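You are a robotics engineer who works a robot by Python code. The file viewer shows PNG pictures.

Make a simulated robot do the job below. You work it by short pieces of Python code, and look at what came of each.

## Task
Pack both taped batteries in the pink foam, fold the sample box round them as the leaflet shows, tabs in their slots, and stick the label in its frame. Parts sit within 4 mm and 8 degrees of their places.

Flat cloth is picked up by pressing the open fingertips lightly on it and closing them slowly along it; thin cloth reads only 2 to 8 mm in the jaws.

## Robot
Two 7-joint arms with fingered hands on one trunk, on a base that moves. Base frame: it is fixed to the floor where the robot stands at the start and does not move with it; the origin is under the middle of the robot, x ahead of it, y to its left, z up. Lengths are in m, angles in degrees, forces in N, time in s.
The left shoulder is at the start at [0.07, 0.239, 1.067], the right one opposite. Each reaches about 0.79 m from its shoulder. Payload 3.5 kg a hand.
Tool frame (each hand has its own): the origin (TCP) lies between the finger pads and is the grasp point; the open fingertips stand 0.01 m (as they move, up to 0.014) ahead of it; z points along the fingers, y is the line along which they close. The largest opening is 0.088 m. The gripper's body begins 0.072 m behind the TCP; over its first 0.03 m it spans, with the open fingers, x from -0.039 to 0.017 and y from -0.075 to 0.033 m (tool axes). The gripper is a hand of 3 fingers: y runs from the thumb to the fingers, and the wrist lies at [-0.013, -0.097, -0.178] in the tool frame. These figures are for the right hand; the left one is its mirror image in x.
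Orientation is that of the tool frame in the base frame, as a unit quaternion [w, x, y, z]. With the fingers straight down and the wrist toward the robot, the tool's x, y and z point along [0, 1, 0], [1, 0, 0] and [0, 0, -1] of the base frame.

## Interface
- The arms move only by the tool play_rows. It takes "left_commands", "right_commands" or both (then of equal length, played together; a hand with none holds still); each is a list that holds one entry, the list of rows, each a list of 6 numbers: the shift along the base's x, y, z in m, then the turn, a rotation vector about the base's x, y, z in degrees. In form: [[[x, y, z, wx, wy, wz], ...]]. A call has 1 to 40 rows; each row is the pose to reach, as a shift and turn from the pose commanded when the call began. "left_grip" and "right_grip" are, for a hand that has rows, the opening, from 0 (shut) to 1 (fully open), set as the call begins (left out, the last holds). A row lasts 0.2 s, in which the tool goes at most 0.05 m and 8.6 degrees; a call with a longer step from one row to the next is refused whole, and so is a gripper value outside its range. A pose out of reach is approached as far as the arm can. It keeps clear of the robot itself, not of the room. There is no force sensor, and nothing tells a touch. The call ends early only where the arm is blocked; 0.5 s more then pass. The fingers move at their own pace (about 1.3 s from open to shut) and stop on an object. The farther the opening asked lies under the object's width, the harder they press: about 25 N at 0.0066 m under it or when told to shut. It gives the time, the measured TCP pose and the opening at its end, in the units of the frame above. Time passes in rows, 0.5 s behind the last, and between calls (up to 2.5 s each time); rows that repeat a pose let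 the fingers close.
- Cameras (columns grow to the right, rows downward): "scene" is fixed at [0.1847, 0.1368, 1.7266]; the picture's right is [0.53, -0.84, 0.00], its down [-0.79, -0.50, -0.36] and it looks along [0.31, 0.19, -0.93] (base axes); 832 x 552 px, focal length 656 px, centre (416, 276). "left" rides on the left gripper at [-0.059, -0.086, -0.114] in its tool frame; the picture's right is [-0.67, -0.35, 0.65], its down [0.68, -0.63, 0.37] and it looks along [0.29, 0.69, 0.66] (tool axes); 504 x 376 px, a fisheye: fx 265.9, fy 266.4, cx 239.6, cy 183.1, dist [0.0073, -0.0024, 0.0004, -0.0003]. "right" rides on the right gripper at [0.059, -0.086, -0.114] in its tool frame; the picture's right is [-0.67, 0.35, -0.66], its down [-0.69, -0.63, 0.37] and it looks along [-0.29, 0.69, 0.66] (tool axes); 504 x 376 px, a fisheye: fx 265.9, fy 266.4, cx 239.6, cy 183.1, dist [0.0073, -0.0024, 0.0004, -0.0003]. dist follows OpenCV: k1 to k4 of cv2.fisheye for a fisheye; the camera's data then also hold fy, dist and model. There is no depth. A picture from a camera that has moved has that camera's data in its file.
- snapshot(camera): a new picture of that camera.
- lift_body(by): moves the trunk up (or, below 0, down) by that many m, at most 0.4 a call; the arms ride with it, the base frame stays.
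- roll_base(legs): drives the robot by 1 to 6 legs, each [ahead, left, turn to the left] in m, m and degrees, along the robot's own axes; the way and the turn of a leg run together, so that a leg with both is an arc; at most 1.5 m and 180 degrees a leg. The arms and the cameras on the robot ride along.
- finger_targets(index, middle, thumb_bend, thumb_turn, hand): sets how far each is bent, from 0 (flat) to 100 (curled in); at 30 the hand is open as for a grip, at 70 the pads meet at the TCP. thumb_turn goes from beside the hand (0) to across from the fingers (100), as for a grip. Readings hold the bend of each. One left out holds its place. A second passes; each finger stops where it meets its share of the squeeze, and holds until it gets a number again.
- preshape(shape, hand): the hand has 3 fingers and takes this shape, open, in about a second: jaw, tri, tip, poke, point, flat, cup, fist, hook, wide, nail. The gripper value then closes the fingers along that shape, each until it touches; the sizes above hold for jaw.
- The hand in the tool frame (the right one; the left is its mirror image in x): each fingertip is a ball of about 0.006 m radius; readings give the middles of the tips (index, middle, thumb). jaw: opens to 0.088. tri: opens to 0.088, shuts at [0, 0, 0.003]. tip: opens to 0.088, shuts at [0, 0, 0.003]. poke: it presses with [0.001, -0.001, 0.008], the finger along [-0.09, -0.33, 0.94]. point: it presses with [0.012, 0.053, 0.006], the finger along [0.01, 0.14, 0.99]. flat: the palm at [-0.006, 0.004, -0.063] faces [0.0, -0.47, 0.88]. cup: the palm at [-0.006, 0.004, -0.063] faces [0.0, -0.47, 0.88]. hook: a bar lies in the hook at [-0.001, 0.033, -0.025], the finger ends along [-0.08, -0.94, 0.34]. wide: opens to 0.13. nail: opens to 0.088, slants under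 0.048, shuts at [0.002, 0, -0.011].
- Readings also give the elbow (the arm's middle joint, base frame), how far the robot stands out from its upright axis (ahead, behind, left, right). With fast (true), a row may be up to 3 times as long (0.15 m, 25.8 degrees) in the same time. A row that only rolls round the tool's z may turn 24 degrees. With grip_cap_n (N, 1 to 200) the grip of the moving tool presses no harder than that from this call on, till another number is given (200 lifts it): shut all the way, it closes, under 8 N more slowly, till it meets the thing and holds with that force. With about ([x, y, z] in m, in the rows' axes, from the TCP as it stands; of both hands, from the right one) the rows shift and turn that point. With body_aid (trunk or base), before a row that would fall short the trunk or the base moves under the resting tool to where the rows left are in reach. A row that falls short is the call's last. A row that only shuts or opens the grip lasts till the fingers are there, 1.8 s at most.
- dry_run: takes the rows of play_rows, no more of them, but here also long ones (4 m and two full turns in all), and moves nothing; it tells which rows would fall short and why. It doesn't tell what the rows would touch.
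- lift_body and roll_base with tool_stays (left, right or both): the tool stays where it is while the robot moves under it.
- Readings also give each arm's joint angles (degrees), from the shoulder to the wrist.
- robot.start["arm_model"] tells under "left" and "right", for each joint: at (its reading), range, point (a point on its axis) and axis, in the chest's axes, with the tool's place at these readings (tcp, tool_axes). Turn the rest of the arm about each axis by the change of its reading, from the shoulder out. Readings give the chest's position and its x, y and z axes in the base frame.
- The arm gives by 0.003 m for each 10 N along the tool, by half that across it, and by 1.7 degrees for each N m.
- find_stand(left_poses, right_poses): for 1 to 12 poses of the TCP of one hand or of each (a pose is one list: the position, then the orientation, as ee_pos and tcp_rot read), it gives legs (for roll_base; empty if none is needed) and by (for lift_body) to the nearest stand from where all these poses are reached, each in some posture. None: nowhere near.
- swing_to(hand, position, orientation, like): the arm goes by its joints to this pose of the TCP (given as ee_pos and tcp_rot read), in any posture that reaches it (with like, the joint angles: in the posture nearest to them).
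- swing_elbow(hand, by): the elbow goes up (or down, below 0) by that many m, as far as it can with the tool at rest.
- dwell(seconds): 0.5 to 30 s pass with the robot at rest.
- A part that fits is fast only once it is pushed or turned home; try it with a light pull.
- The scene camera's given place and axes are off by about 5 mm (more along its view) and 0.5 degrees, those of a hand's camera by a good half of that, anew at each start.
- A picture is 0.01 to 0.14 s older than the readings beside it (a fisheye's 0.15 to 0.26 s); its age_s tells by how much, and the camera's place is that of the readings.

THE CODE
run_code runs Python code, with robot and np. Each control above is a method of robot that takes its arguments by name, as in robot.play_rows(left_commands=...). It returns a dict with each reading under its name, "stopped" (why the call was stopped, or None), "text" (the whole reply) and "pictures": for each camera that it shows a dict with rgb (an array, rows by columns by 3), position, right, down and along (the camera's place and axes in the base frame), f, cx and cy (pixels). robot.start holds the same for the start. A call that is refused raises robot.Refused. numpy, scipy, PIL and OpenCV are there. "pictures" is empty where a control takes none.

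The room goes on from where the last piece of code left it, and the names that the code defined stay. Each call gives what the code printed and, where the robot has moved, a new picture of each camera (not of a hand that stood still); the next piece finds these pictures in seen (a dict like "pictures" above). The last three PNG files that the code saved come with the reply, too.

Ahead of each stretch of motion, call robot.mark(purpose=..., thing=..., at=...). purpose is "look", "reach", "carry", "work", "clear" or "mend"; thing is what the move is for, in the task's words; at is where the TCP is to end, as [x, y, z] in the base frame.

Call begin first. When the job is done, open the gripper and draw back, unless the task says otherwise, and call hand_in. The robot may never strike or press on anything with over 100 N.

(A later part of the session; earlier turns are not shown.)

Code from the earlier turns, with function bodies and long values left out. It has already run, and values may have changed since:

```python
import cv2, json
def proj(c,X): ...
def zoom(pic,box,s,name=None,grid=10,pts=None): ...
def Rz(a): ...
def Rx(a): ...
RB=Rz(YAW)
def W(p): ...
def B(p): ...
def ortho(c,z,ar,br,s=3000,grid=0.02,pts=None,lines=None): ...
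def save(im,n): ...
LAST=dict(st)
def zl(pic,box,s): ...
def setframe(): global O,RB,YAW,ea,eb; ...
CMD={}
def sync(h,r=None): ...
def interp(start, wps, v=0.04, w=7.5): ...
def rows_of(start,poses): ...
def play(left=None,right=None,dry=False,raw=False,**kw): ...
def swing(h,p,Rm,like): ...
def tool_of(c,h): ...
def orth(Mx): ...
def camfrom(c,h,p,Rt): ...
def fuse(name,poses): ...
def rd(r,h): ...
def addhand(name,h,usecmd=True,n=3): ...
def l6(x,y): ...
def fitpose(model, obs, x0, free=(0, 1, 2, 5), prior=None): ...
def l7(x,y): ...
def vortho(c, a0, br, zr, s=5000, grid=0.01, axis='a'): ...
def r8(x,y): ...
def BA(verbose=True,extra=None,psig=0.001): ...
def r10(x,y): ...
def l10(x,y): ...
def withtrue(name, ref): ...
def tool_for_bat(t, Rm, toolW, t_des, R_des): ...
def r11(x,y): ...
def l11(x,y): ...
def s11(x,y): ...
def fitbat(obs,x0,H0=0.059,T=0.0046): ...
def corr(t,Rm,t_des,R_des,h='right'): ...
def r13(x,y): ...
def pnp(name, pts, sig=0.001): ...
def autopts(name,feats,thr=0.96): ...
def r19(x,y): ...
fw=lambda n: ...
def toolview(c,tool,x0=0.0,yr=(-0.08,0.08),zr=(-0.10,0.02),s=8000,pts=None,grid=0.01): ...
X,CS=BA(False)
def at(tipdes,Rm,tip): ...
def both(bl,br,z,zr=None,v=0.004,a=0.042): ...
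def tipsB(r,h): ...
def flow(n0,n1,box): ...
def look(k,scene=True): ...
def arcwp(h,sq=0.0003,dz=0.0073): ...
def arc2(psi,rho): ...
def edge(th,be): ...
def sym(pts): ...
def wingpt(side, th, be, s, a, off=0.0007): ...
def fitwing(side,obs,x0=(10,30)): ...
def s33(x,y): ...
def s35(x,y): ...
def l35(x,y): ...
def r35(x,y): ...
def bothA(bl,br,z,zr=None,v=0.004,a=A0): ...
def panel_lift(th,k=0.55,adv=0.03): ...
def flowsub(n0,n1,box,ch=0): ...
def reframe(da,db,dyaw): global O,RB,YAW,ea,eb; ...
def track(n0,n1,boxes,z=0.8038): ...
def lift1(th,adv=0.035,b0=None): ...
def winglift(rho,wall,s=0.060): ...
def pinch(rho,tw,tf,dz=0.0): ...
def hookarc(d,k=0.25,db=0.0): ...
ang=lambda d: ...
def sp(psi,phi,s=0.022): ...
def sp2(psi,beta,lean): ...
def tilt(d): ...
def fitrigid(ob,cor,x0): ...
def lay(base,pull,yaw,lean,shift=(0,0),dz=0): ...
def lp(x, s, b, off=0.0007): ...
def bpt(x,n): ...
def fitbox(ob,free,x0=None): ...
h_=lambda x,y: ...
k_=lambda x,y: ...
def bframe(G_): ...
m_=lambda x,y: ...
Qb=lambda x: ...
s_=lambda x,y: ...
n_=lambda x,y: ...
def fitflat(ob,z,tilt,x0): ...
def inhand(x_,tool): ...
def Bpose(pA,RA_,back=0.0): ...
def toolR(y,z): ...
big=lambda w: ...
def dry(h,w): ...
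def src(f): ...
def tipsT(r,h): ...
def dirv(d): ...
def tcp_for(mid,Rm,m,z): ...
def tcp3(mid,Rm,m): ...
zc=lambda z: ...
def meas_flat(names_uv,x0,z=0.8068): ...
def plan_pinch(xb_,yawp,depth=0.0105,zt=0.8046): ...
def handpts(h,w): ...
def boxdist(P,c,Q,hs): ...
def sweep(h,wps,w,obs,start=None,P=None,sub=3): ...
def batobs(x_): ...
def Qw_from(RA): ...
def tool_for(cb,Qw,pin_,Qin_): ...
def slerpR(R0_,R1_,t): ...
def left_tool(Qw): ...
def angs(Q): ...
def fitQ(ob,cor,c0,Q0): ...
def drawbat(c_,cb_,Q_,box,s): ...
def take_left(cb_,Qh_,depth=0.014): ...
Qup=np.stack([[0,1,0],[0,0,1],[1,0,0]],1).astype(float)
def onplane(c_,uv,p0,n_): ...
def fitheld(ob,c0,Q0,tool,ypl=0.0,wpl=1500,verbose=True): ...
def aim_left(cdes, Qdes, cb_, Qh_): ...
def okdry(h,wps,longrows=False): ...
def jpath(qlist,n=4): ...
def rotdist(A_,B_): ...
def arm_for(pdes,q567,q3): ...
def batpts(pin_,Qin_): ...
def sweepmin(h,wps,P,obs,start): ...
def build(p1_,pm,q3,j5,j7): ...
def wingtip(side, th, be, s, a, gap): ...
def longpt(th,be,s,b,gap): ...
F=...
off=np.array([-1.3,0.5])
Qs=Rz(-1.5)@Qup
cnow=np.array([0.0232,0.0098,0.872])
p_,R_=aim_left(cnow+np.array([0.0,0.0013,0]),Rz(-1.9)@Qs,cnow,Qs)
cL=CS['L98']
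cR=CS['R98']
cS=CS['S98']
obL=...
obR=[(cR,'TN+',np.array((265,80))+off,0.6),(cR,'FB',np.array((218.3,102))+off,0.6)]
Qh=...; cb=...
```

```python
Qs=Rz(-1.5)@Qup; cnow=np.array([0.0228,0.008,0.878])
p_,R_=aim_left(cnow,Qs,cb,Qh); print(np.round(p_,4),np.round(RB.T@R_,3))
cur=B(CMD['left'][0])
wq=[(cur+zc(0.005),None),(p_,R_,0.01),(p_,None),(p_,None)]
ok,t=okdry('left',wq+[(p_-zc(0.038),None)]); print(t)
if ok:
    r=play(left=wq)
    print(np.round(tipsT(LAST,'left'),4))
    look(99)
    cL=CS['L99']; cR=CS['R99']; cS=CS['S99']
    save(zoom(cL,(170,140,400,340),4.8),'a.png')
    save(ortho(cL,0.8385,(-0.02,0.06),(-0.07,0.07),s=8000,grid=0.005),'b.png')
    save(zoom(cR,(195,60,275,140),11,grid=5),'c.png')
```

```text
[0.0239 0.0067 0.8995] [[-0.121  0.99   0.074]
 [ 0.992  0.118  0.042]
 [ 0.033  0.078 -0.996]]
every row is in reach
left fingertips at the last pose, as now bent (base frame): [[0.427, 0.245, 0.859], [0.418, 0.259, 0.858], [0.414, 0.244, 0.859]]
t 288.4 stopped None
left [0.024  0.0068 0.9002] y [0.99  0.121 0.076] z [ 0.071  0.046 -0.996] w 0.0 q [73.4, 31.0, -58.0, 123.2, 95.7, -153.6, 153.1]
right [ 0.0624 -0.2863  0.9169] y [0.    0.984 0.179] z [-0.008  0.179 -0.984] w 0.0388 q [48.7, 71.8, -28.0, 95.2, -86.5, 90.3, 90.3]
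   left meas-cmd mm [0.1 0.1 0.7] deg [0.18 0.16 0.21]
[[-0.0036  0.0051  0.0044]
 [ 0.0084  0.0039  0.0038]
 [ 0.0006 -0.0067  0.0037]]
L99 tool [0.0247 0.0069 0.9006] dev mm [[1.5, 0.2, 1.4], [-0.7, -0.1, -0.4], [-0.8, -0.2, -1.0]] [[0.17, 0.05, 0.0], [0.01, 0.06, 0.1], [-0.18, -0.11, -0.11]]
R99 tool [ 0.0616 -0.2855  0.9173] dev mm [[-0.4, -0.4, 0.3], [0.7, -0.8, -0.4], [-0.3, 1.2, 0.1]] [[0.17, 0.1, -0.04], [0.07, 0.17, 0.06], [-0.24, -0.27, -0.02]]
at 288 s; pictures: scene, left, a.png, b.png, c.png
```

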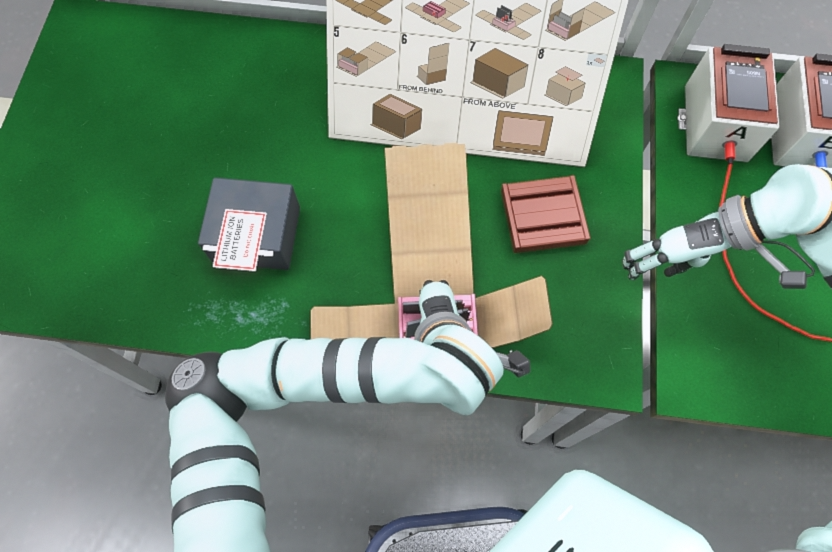

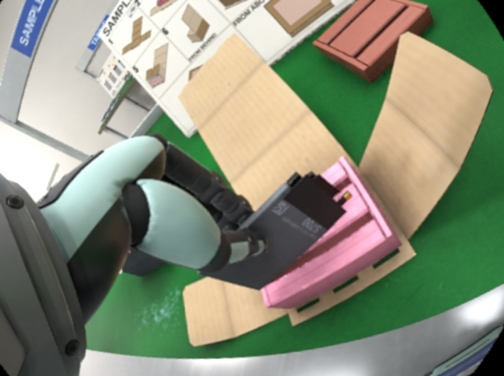

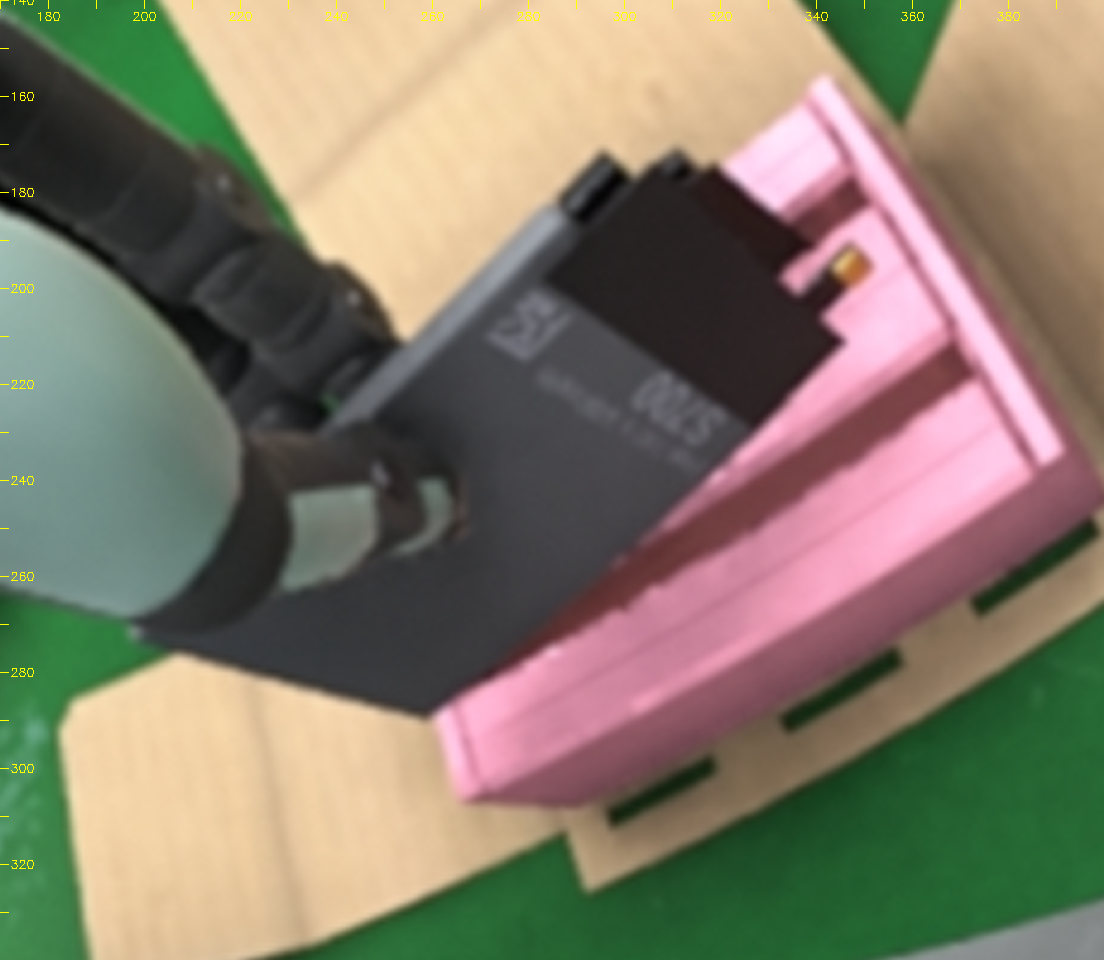

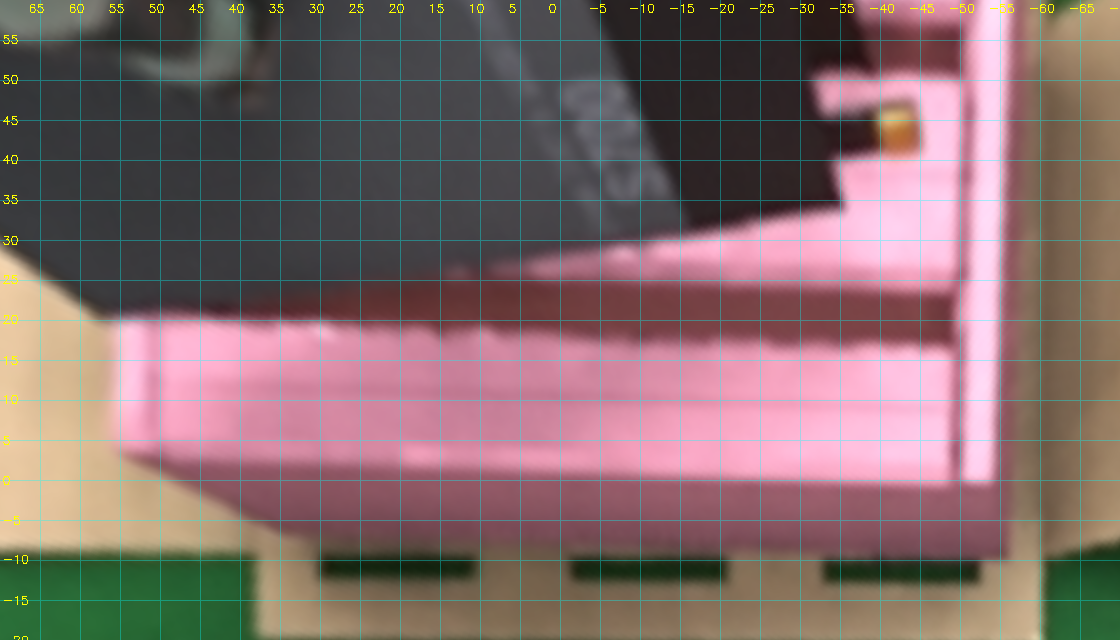

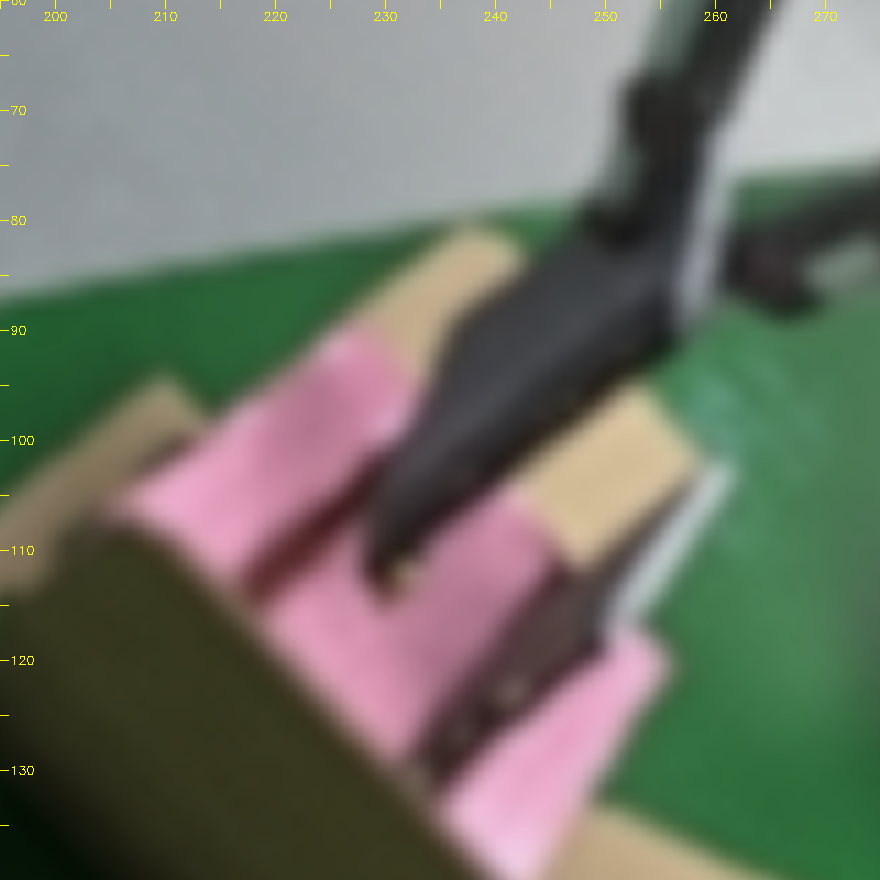

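```python
cur=B(CMD['left'][0]); Rn=RB@Rz(-11)@RB.T@CMD['left'][1]
r=play(left=[(cur+np.array([0,0,-0.001]),Rn),(cur+np.array([0,0,-0.001]),None),(cur+np.array([0,0,-0.001]),None)],left_grip=0.0,grip_cap_n=200)
print(np.round(tipsT(LAST,'left'),4),LAST['left_bend'])
look(100)
cL=CS['L100']; cR=CS['R100']; cS=CS['S100']
save(zoom(cL,(170,140,400,340),4.8),'a.png')
save(ortho(cL,0.8385,(-0.02,0.06),(-0.07,0.07),s=8000,grid=0.005),'b.png')
save(zoom(cR,(195,60,275,140),11,grid=5),'c.png')
```

```text
t 289.3 stopped None
left [0.0243 0.0071 0.8992] y [ 0.994 -0.074  0.079] z [ 0.081  0.028 -0.996] w 0.0 q [68.2, 32.6, -53.5, 126.0, 81.9, -139.2, 128.6]
right [ 0.0624 -0.2864  0.9169] y [0.    0.984 0.179] z [-0.008  0.179 -0.984] w 0.0388 q [48.7, 71.8, -28.0, 95.2, -86.4, 90.3, 90.2]
   left meas-cmd mm [0.4 0.3 0.7] deg [ 0.07 -0.07 -0.03]
[[-0.0065  0.0036  0.0032]
 [ 0.0084  0.0039  0.0038]
 [-0.0005 -0.0067  0.0035]] [70.0, 70.0, 70.0, 100.0]
L100 tool [0.0246 0.0073 0.8998] dev mm [[0.9, 0.7, 1.8], [-0.3, -0.2, -0.6], [-0.6, -0.5, -1.2]] [[0.11, -0.13, 0.02], [-0.02, 0.03, -0.03], [-0.09, 0.1, 0.01]]
R100 tool [ 0.0616 -0.2856  0.9173] dev mm [[-0.4, -0.4, 0.3], [0.8, -0.8, -0.4], [-0.3, 1.3, 0.1]] [[0.18, 0.1, -0.03], [0.07, 0.17, 0.06], [-0.24, -0.27, -0.02]]
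at 289 s; pictures: scene, left, a.png, b.png, c.png
```

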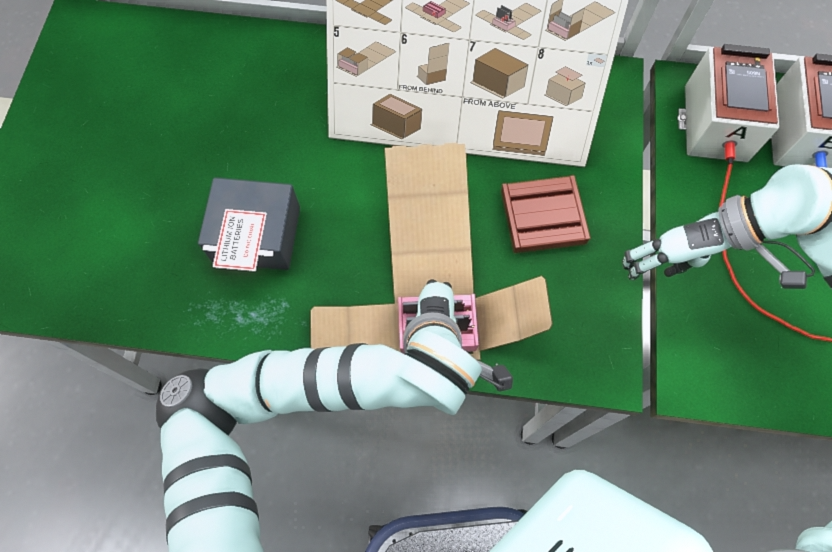

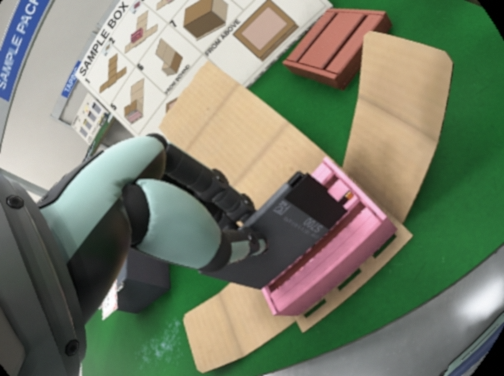

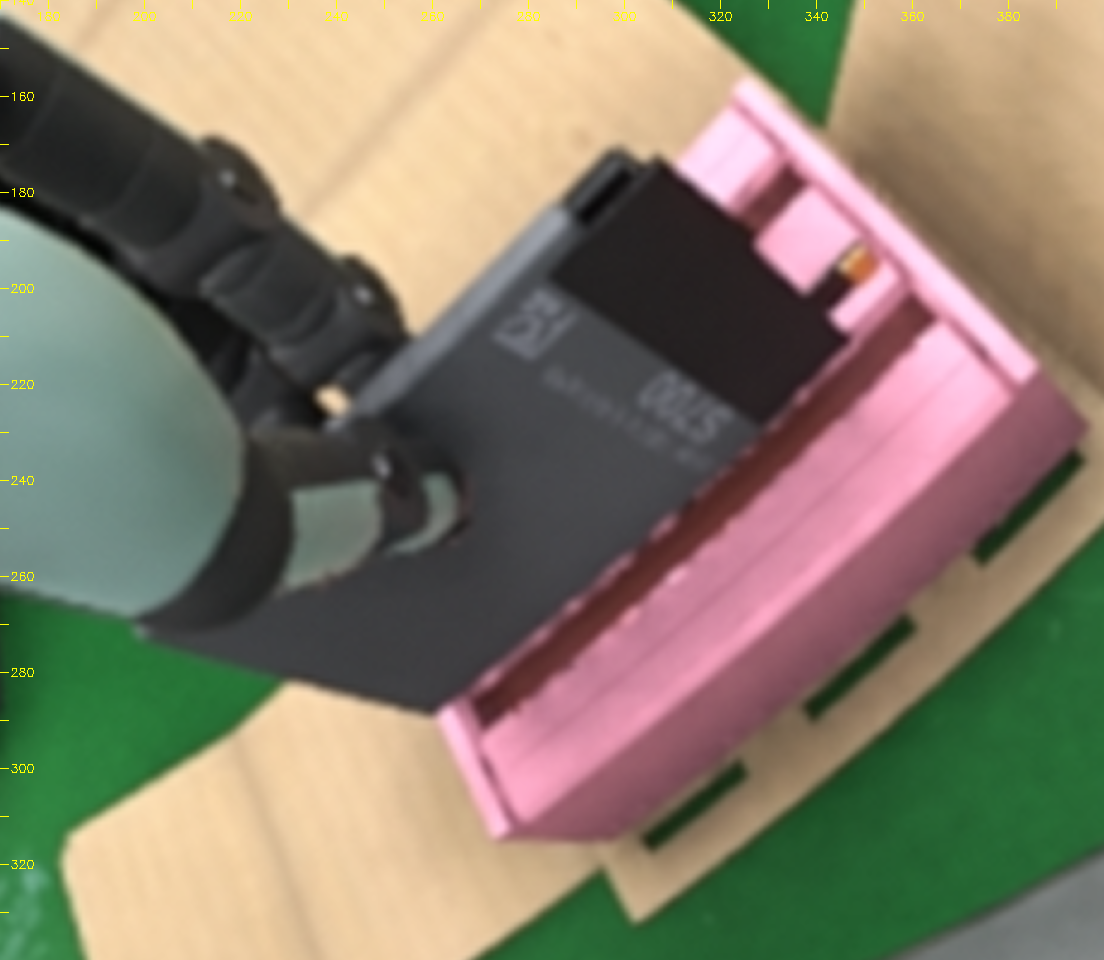

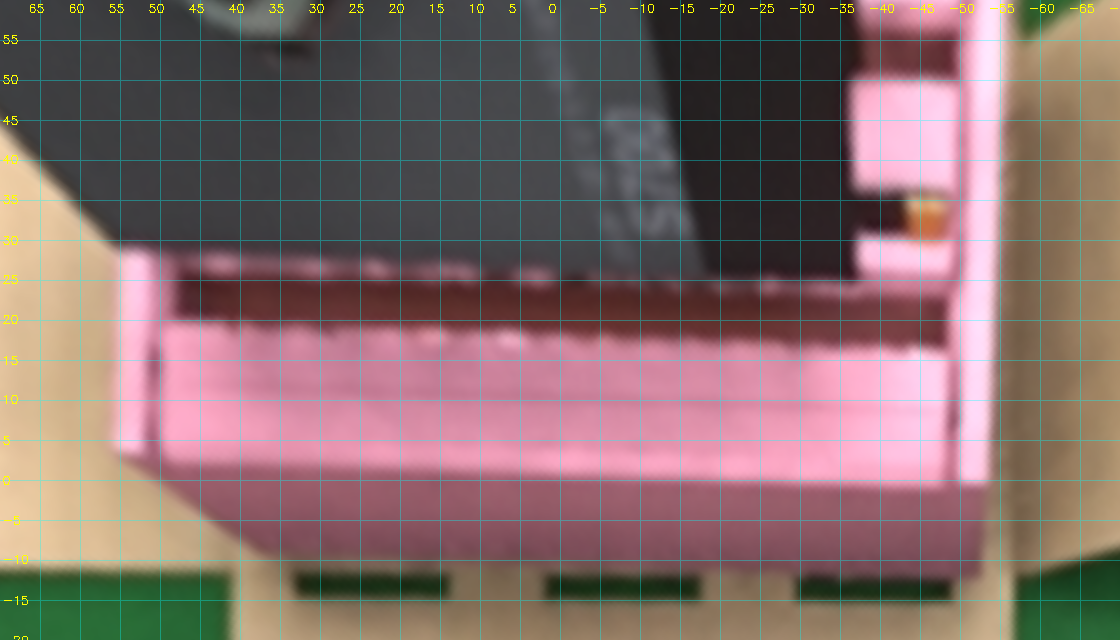

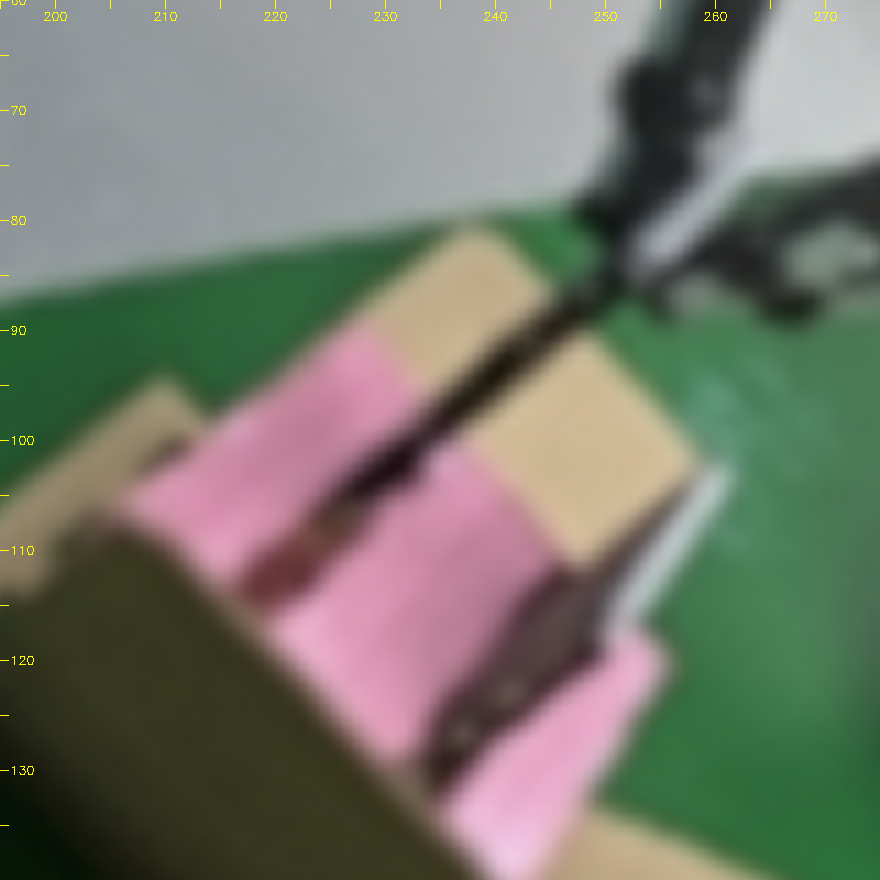

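```python
obL=[(cL,'BN-',(261.5,289)),(cL,'TN-',(199.3,273),0.6),(cL,'TT+',(285.5,183)),(cL,'TT-',(290.5,188.5)),(cL,'TTt+',(297.5,170.8)),(cL,'FT',(307,172.5),0.7),(cL,'FB',(347.7,210),0.7)]
obR=[(cR,'FB',np.array((225.5,106))+off,0.6)]
for ob in(obL,obL+obR):
    cb,Qh=fitheld(ob,np.array([0.022,0.01,0.878]),Rz(-2)@Qup,cL['tool'],wpl=700,ypl=-0.0012)
    print('   BN',np.round(cb+Qh@np.array([0.0378,-0.0295,0]),4),'BT',np.round(cb+Qh@np.array([-0.0456,-0.0295,0]),4))
im=drawbat(cR,cb,Qh,(195,65,275,145),9)
for p in (proj(cR,W(F))-[195,65])*9: cv2.circle(im,tuple(np.round(p).astype(int)),3,(0,0,255),-1)
save(np.hstack([drawbat(cL,cb,Qh,(190,140,370,320),4),im]),'a.png')
save(drawbat(cS,cb,Qh,(390,285,490,365),10),'b.png')
```

```text
[ 0.0236  0.0097  0.8767  2.0528  0.0438 -0.1787] [-0.6 -0.3  0.7  0.6  0.7 -0.7 -0.2 -0.8 -1.   1.   0.3  0.2  0.7  0.2  0. ]
   BN [0.025  0.0485 0.8486] BT [ 0.0219 -0.0348  0.8456]
[ 0.023   0.0094  0.8777  1.7826 -0.1567 -0.5616] [-0.8 -0.4  0.3  0.8  0.5 -0.7 -0.4 -0.7 -1.1  0.9  0.4  0.2  1.1  0.1 -1.6  1.3  0.6]
   BN [0.0247 0.048  0.8494] BT [ 0.021  -0.0352  0.8468]
at 289 s; pictures: a.png, b.png
```

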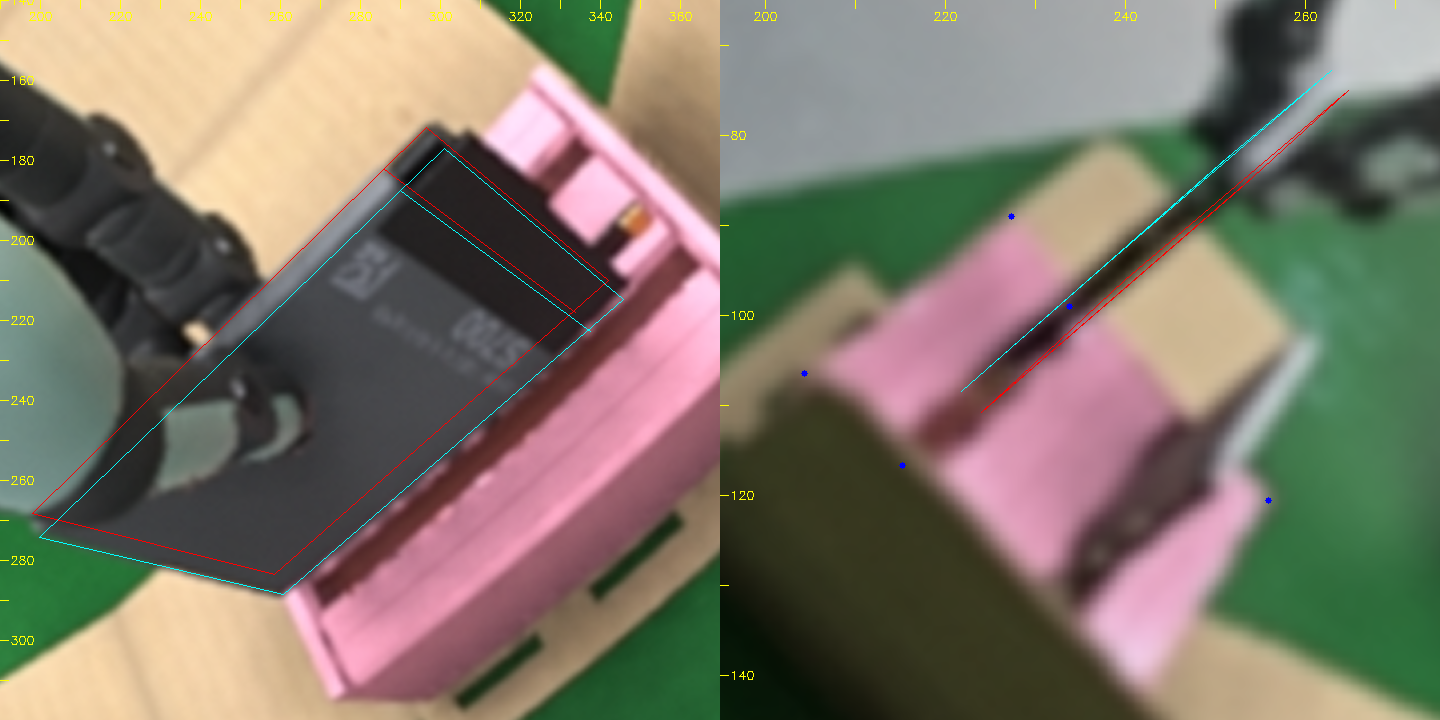

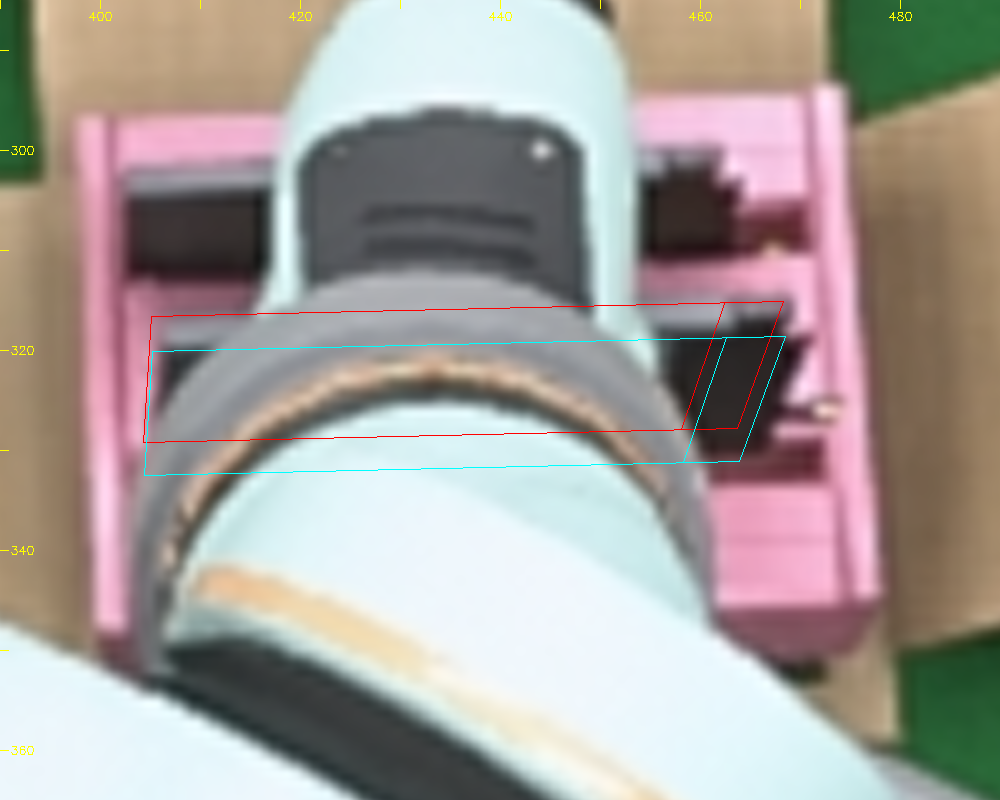

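```python
Qs=Rz(-1.7)@Qup; Qt=Rx(-3)@Qs
cb0,Qh0=cb.copy(),Qh.copy(); CM0=(B(CMD['left'][0]),RB.T@CMD['left'][1])
def aim2(cdes,Qdes):
    dQ=Qdes@Qh0.T; return np.array(cdes)+dQ@(CM0[0]-cb0),RB@dQ@CM0[1]
pa_,Ra_=aim2((0.0230,0.0088,0.8735),Qt)
robot.mark(purpose='carry',thing='battery 2 (into the front slot)',at=W(aim2((0.023,0.0105,0.8415),Qs)[0]).tolist())
r=play(left=[(pa_,Ra_,0.005),(pa_-zc(0.009),None,0.003)])
look(101)
cL=CS['L101']; cR=CS['R101']
save(zoom(cL,(170,140,400,340),4.8),'a.png')
save(np.vstack([ortho(CS[n],0.8038,(-0.02,0.02),(-0.07,0.07),s=8000,grid=0.005) for n in('L100','L101')]),'b.png')
save(zoom(cR,(195,60,275,140),11,grid=5),'c.png')
```

```text
t 290.5 stopped None
left [0.0251 0.0079 0.8866] y [ 0.995 -0.053  0.084] z [ 0.081 -0.05  -0.995] w 0.0 q [63.4, 33.5, -51.9, 127.1, 73.8, -131.7, 124.1]
right [ 0.0623 -0.2861  0.9169] y [0.    0.984 0.179] z [-0.008  0.179 -0.984] w 0.0388 q [48.8, 71.8, -28.0, 95.2, -86.4, 90.3, 90.3]
   left meas-cmd mm [ 1.1 -0.1  1.1] deg [ 0.25 -0.2  -0.04]
L101 tool [0.025  0.0082 0.8868] dev mm [[0.8, 0.5, 1.6], [0.1, -0.3, -0.2], [-0.9, -0.2, -1.4]] [[0.25, -0.15, 0.02], [-0.0, -0.03, -0.03], [-0.25, 0.18, 0.01]]
R101 tool [ 0.0616 -0.2854  0.9173] dev mm [[-0.4, -0.4, 0.3], [0.7, -0.7, -0.4], [-0.3, 1.1, 0.1]] [[0.16, 0.1, -0.03], [0.07, 0.17, 0.05], [-0.23, -0.27, -0.02]]
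at 291 s; pictures: scene, left, a.png, b.png, c.png
```

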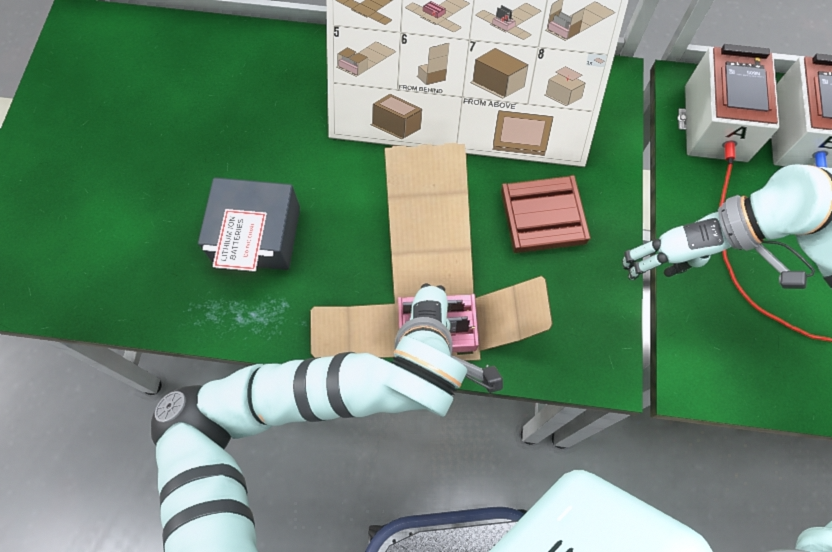

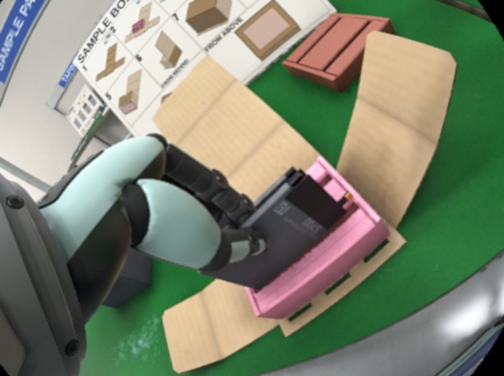

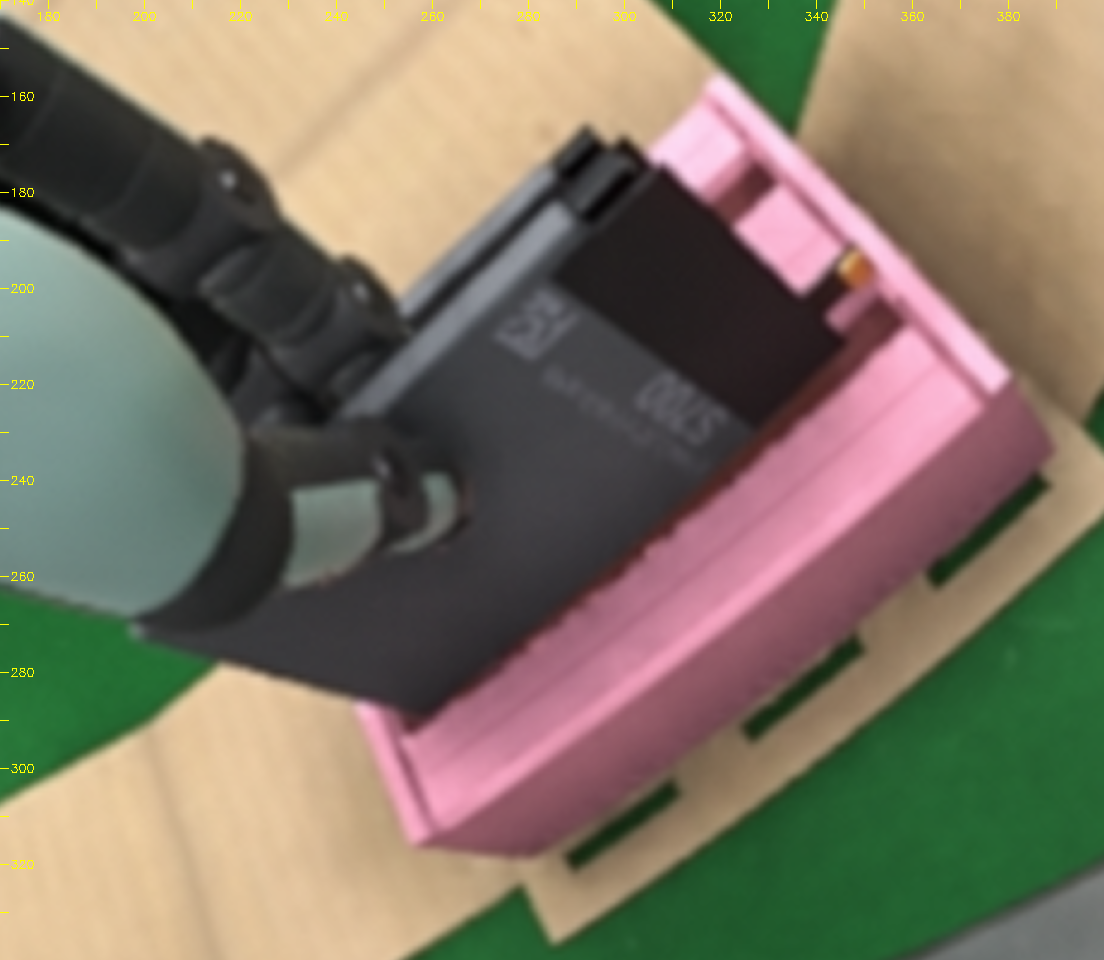

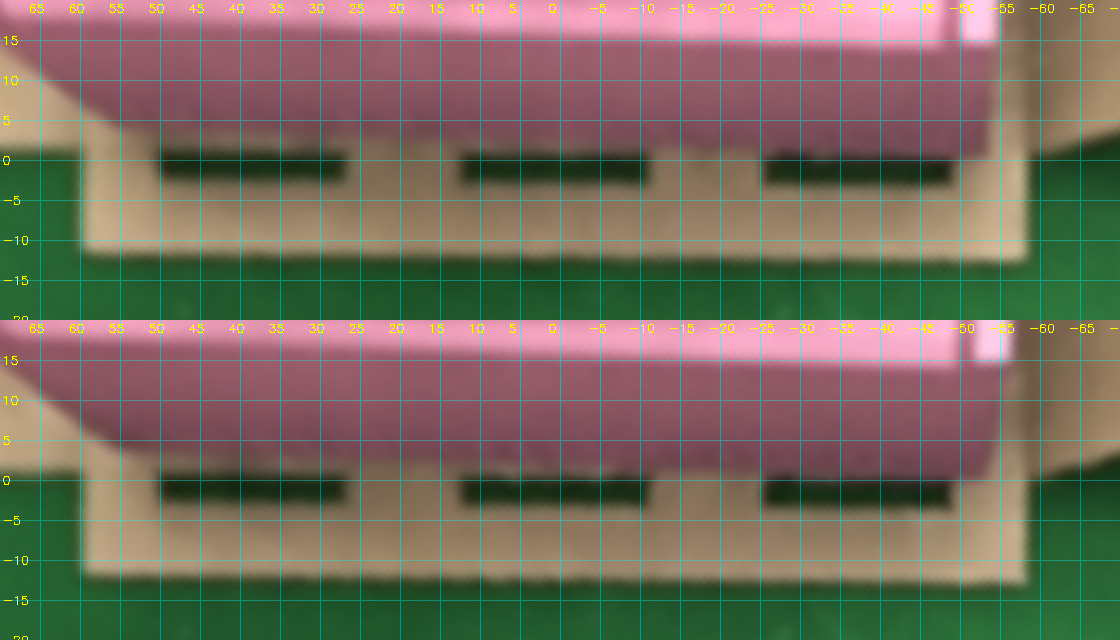

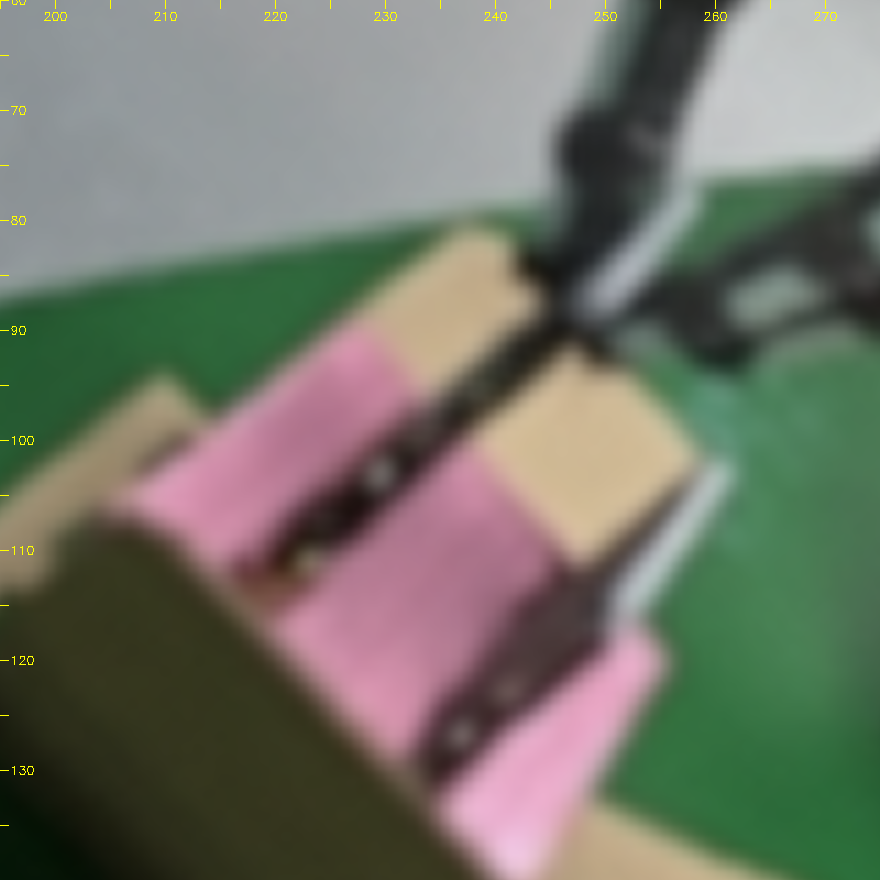

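```python
pb_,Rb2=aim2((0.0227,0.0098,0.8605),Rx(-2.5)@Qs)
pc_,Rc2=aim2((0.0229,0.0108,0.8535),Rx(-0.8)@Qs)
r=play(left=[(pb_,Rb2,0.002),(pc_,Rc2,0.003)])
look(102)
cL=CS['L102']; cR=CS['R102']
save(zoom(cL,(170,140,400,340),4.8),'a.png')
save(np.vstack([ortho(CS[n],0.8038,(-0.02,0.02),(-0.07,0.07),s=8000,grid=0.005) for n in('L101','L102')]),'b.png')
save(zoom(cR,(195,60,275,140),11,grid=5),'c.png')
```

```text
t 292.0 stopped None
left [0.0242 0.0101 0.8751] y [ 0.996 -0.056  0.076] z [ 0.075 -0.018 -0.997] w 0.0 q [63.0, 33.0, -53.5, 126.0, 73.0, -132.2, 123.7]
right [ 0.0624 -0.2863  0.9168] y [0.    0.984 0.179] z [-0.008  0.179 -0.984] w 0.0388 q [48.8, 71.8, -28.0, 95.2, -86.4, 90.3, 90.3]
   left meas-cmd mm [0.2 0.9 0.7] deg [-0.09  0.16 -0.08]
L102 tool [0.0243 0.0095 0.8755] dev mm [[0.4, -0.1, 1.6], [-0.1, 0.5, -0.4], [-0.3, -0.4, -1.1]] [[0.12, -0.02, -0.04], [-0.11, 0.09, -0.02], [-0.01, -0.07, 0.06]]
R102 tool [ 0.0616 -0.2855  0.9172] dev mm [[-0.5, -0.4, 0.3], [0.8, -0.8, -0.4], [-0.3, 1.2, 0.2]] [[0.17, 0.11, -0.04], [0.07, 0.17, 0.06], [-0.24, -0.28, -0.02]]
at 292 s; pictures: scene, left, a.png, b.png, c.png
```

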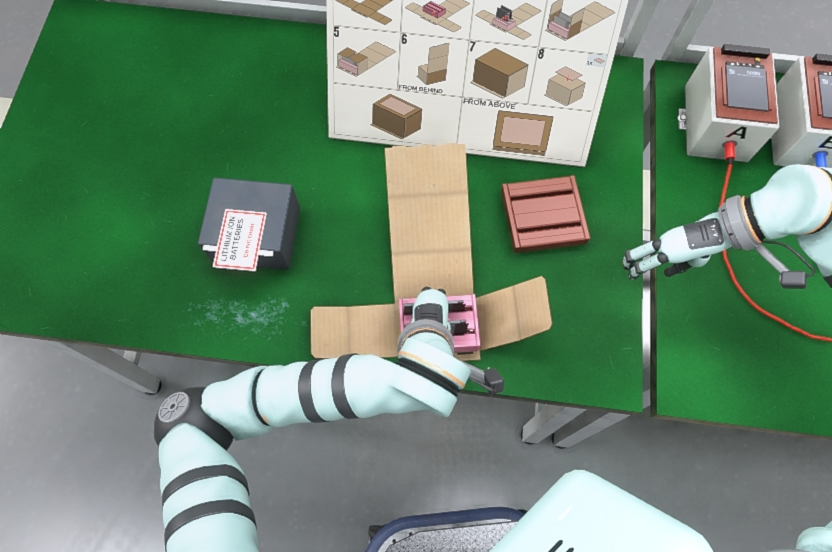

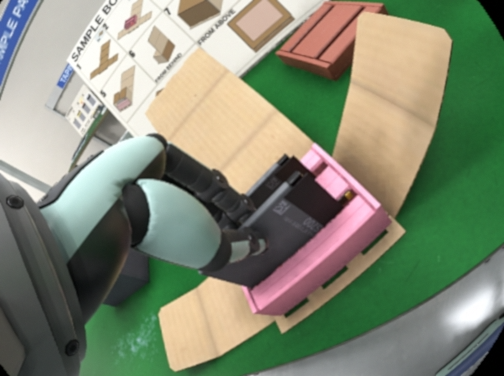

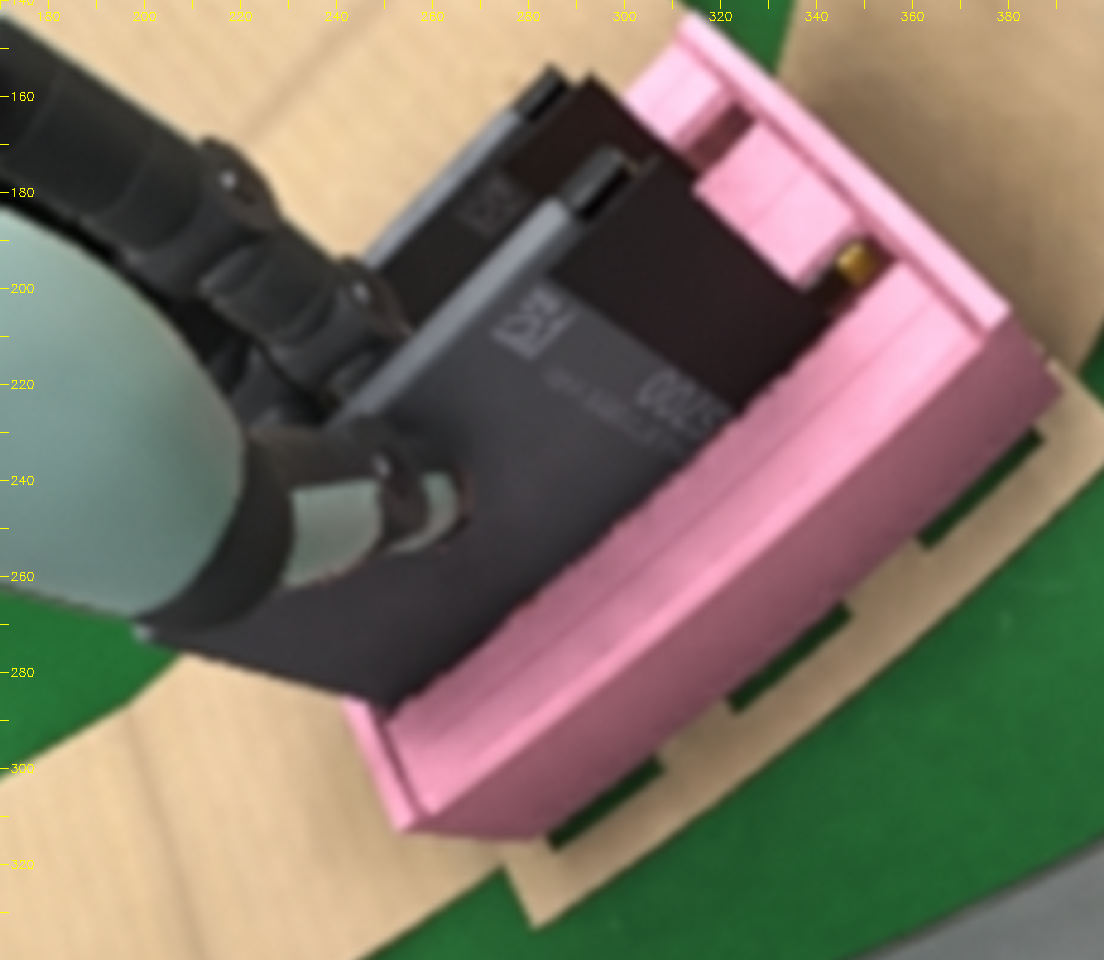

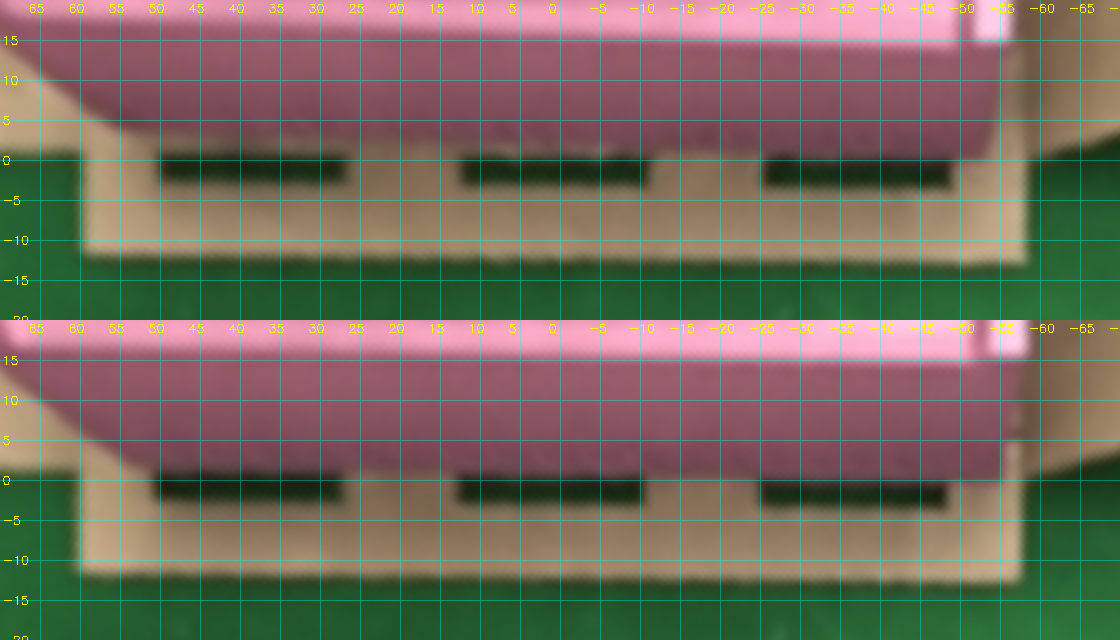

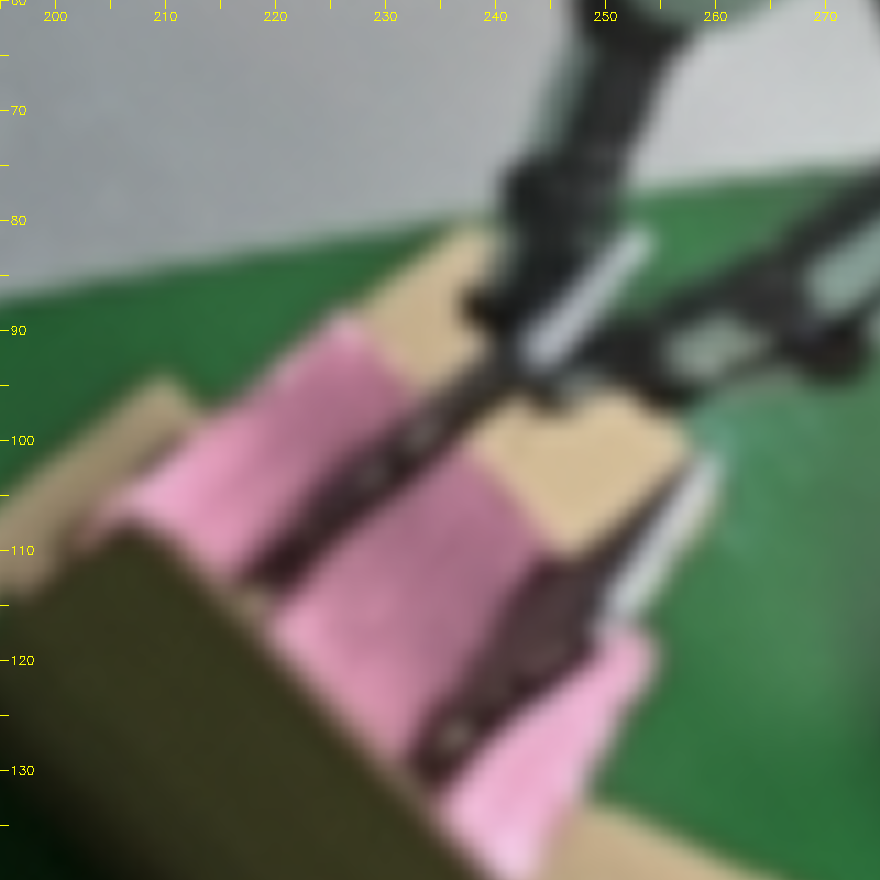

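```python
Qs2=Rz(-0.6)@Qup
pd_,Rd2=aim2((0.0236,0.0115,0.8425),Qs2)
pe_,Re2=aim2((0.0258,0.0135,0.8395),Qs2)
r=play(left=[(pd_,Rd2,0.004),(pe_,Re2,0.0015)])
look(103)
cL=CS['L103']; cR=CS['R103']
save(zoom(cL,(170,130,400,340),4.6),'a.png')
save(np.vstack([ortho(CS[n],0.8038,(-0.02,0.02),(-0.07,0.07),s=8000,grid=0.005) for n in('L102','L103')]),'b.png')
save(np.hstack([zoom(CS[n],(385,280,490,370),5.5) for n in('S76','S103')]),'c.png')
```

```text
t 293.5 stopped None
left [0.0265 0.0106 0.8604] y [ 0.996 -0.039  0.076] z [ 0.076  0.003 -0.997] w 0.0 q [62.0, 32.6, -54.9, 124.6, 70.3, -131.3, 123.3]
right [ 0.0624 -0.2863  0.9169] y [0.    0.984 0.179] z [-0.008  0.179 -0.984] w 0.0388 q [48.8, 71.8, -28.0, 95.2, -86.4, 90.3, 90.3]
   left meas-cmd mm [-0.4 -1.  -0. ] deg [ 0.24  0.08 -0.11]
L103 tool [0.0269 0.0116 0.8612] dev mm [[0.4, 1.1, 1.5], [-0.4, -1.1, -0.8], [-0.0, -0.1, -0.8]] [[0.08, 0.03, -0.08], [0.08, 0.02, -0.01], [-0.16, -0.06, 0.1]]
R103 tool [ 0.0616 -0.2854  0.9173] dev mm [[-0.5, -0.3, 0.3], [0.8, -0.8, -0.4], [-0.3, 1.1, 0.1]] [[0.17, 0.1, -0.04], [0.07, 0.17, 0.06], [-0.24, -0.27, -0.02]]
at 294 s; pictures: scene, left, a.png, b.png, c.png
```

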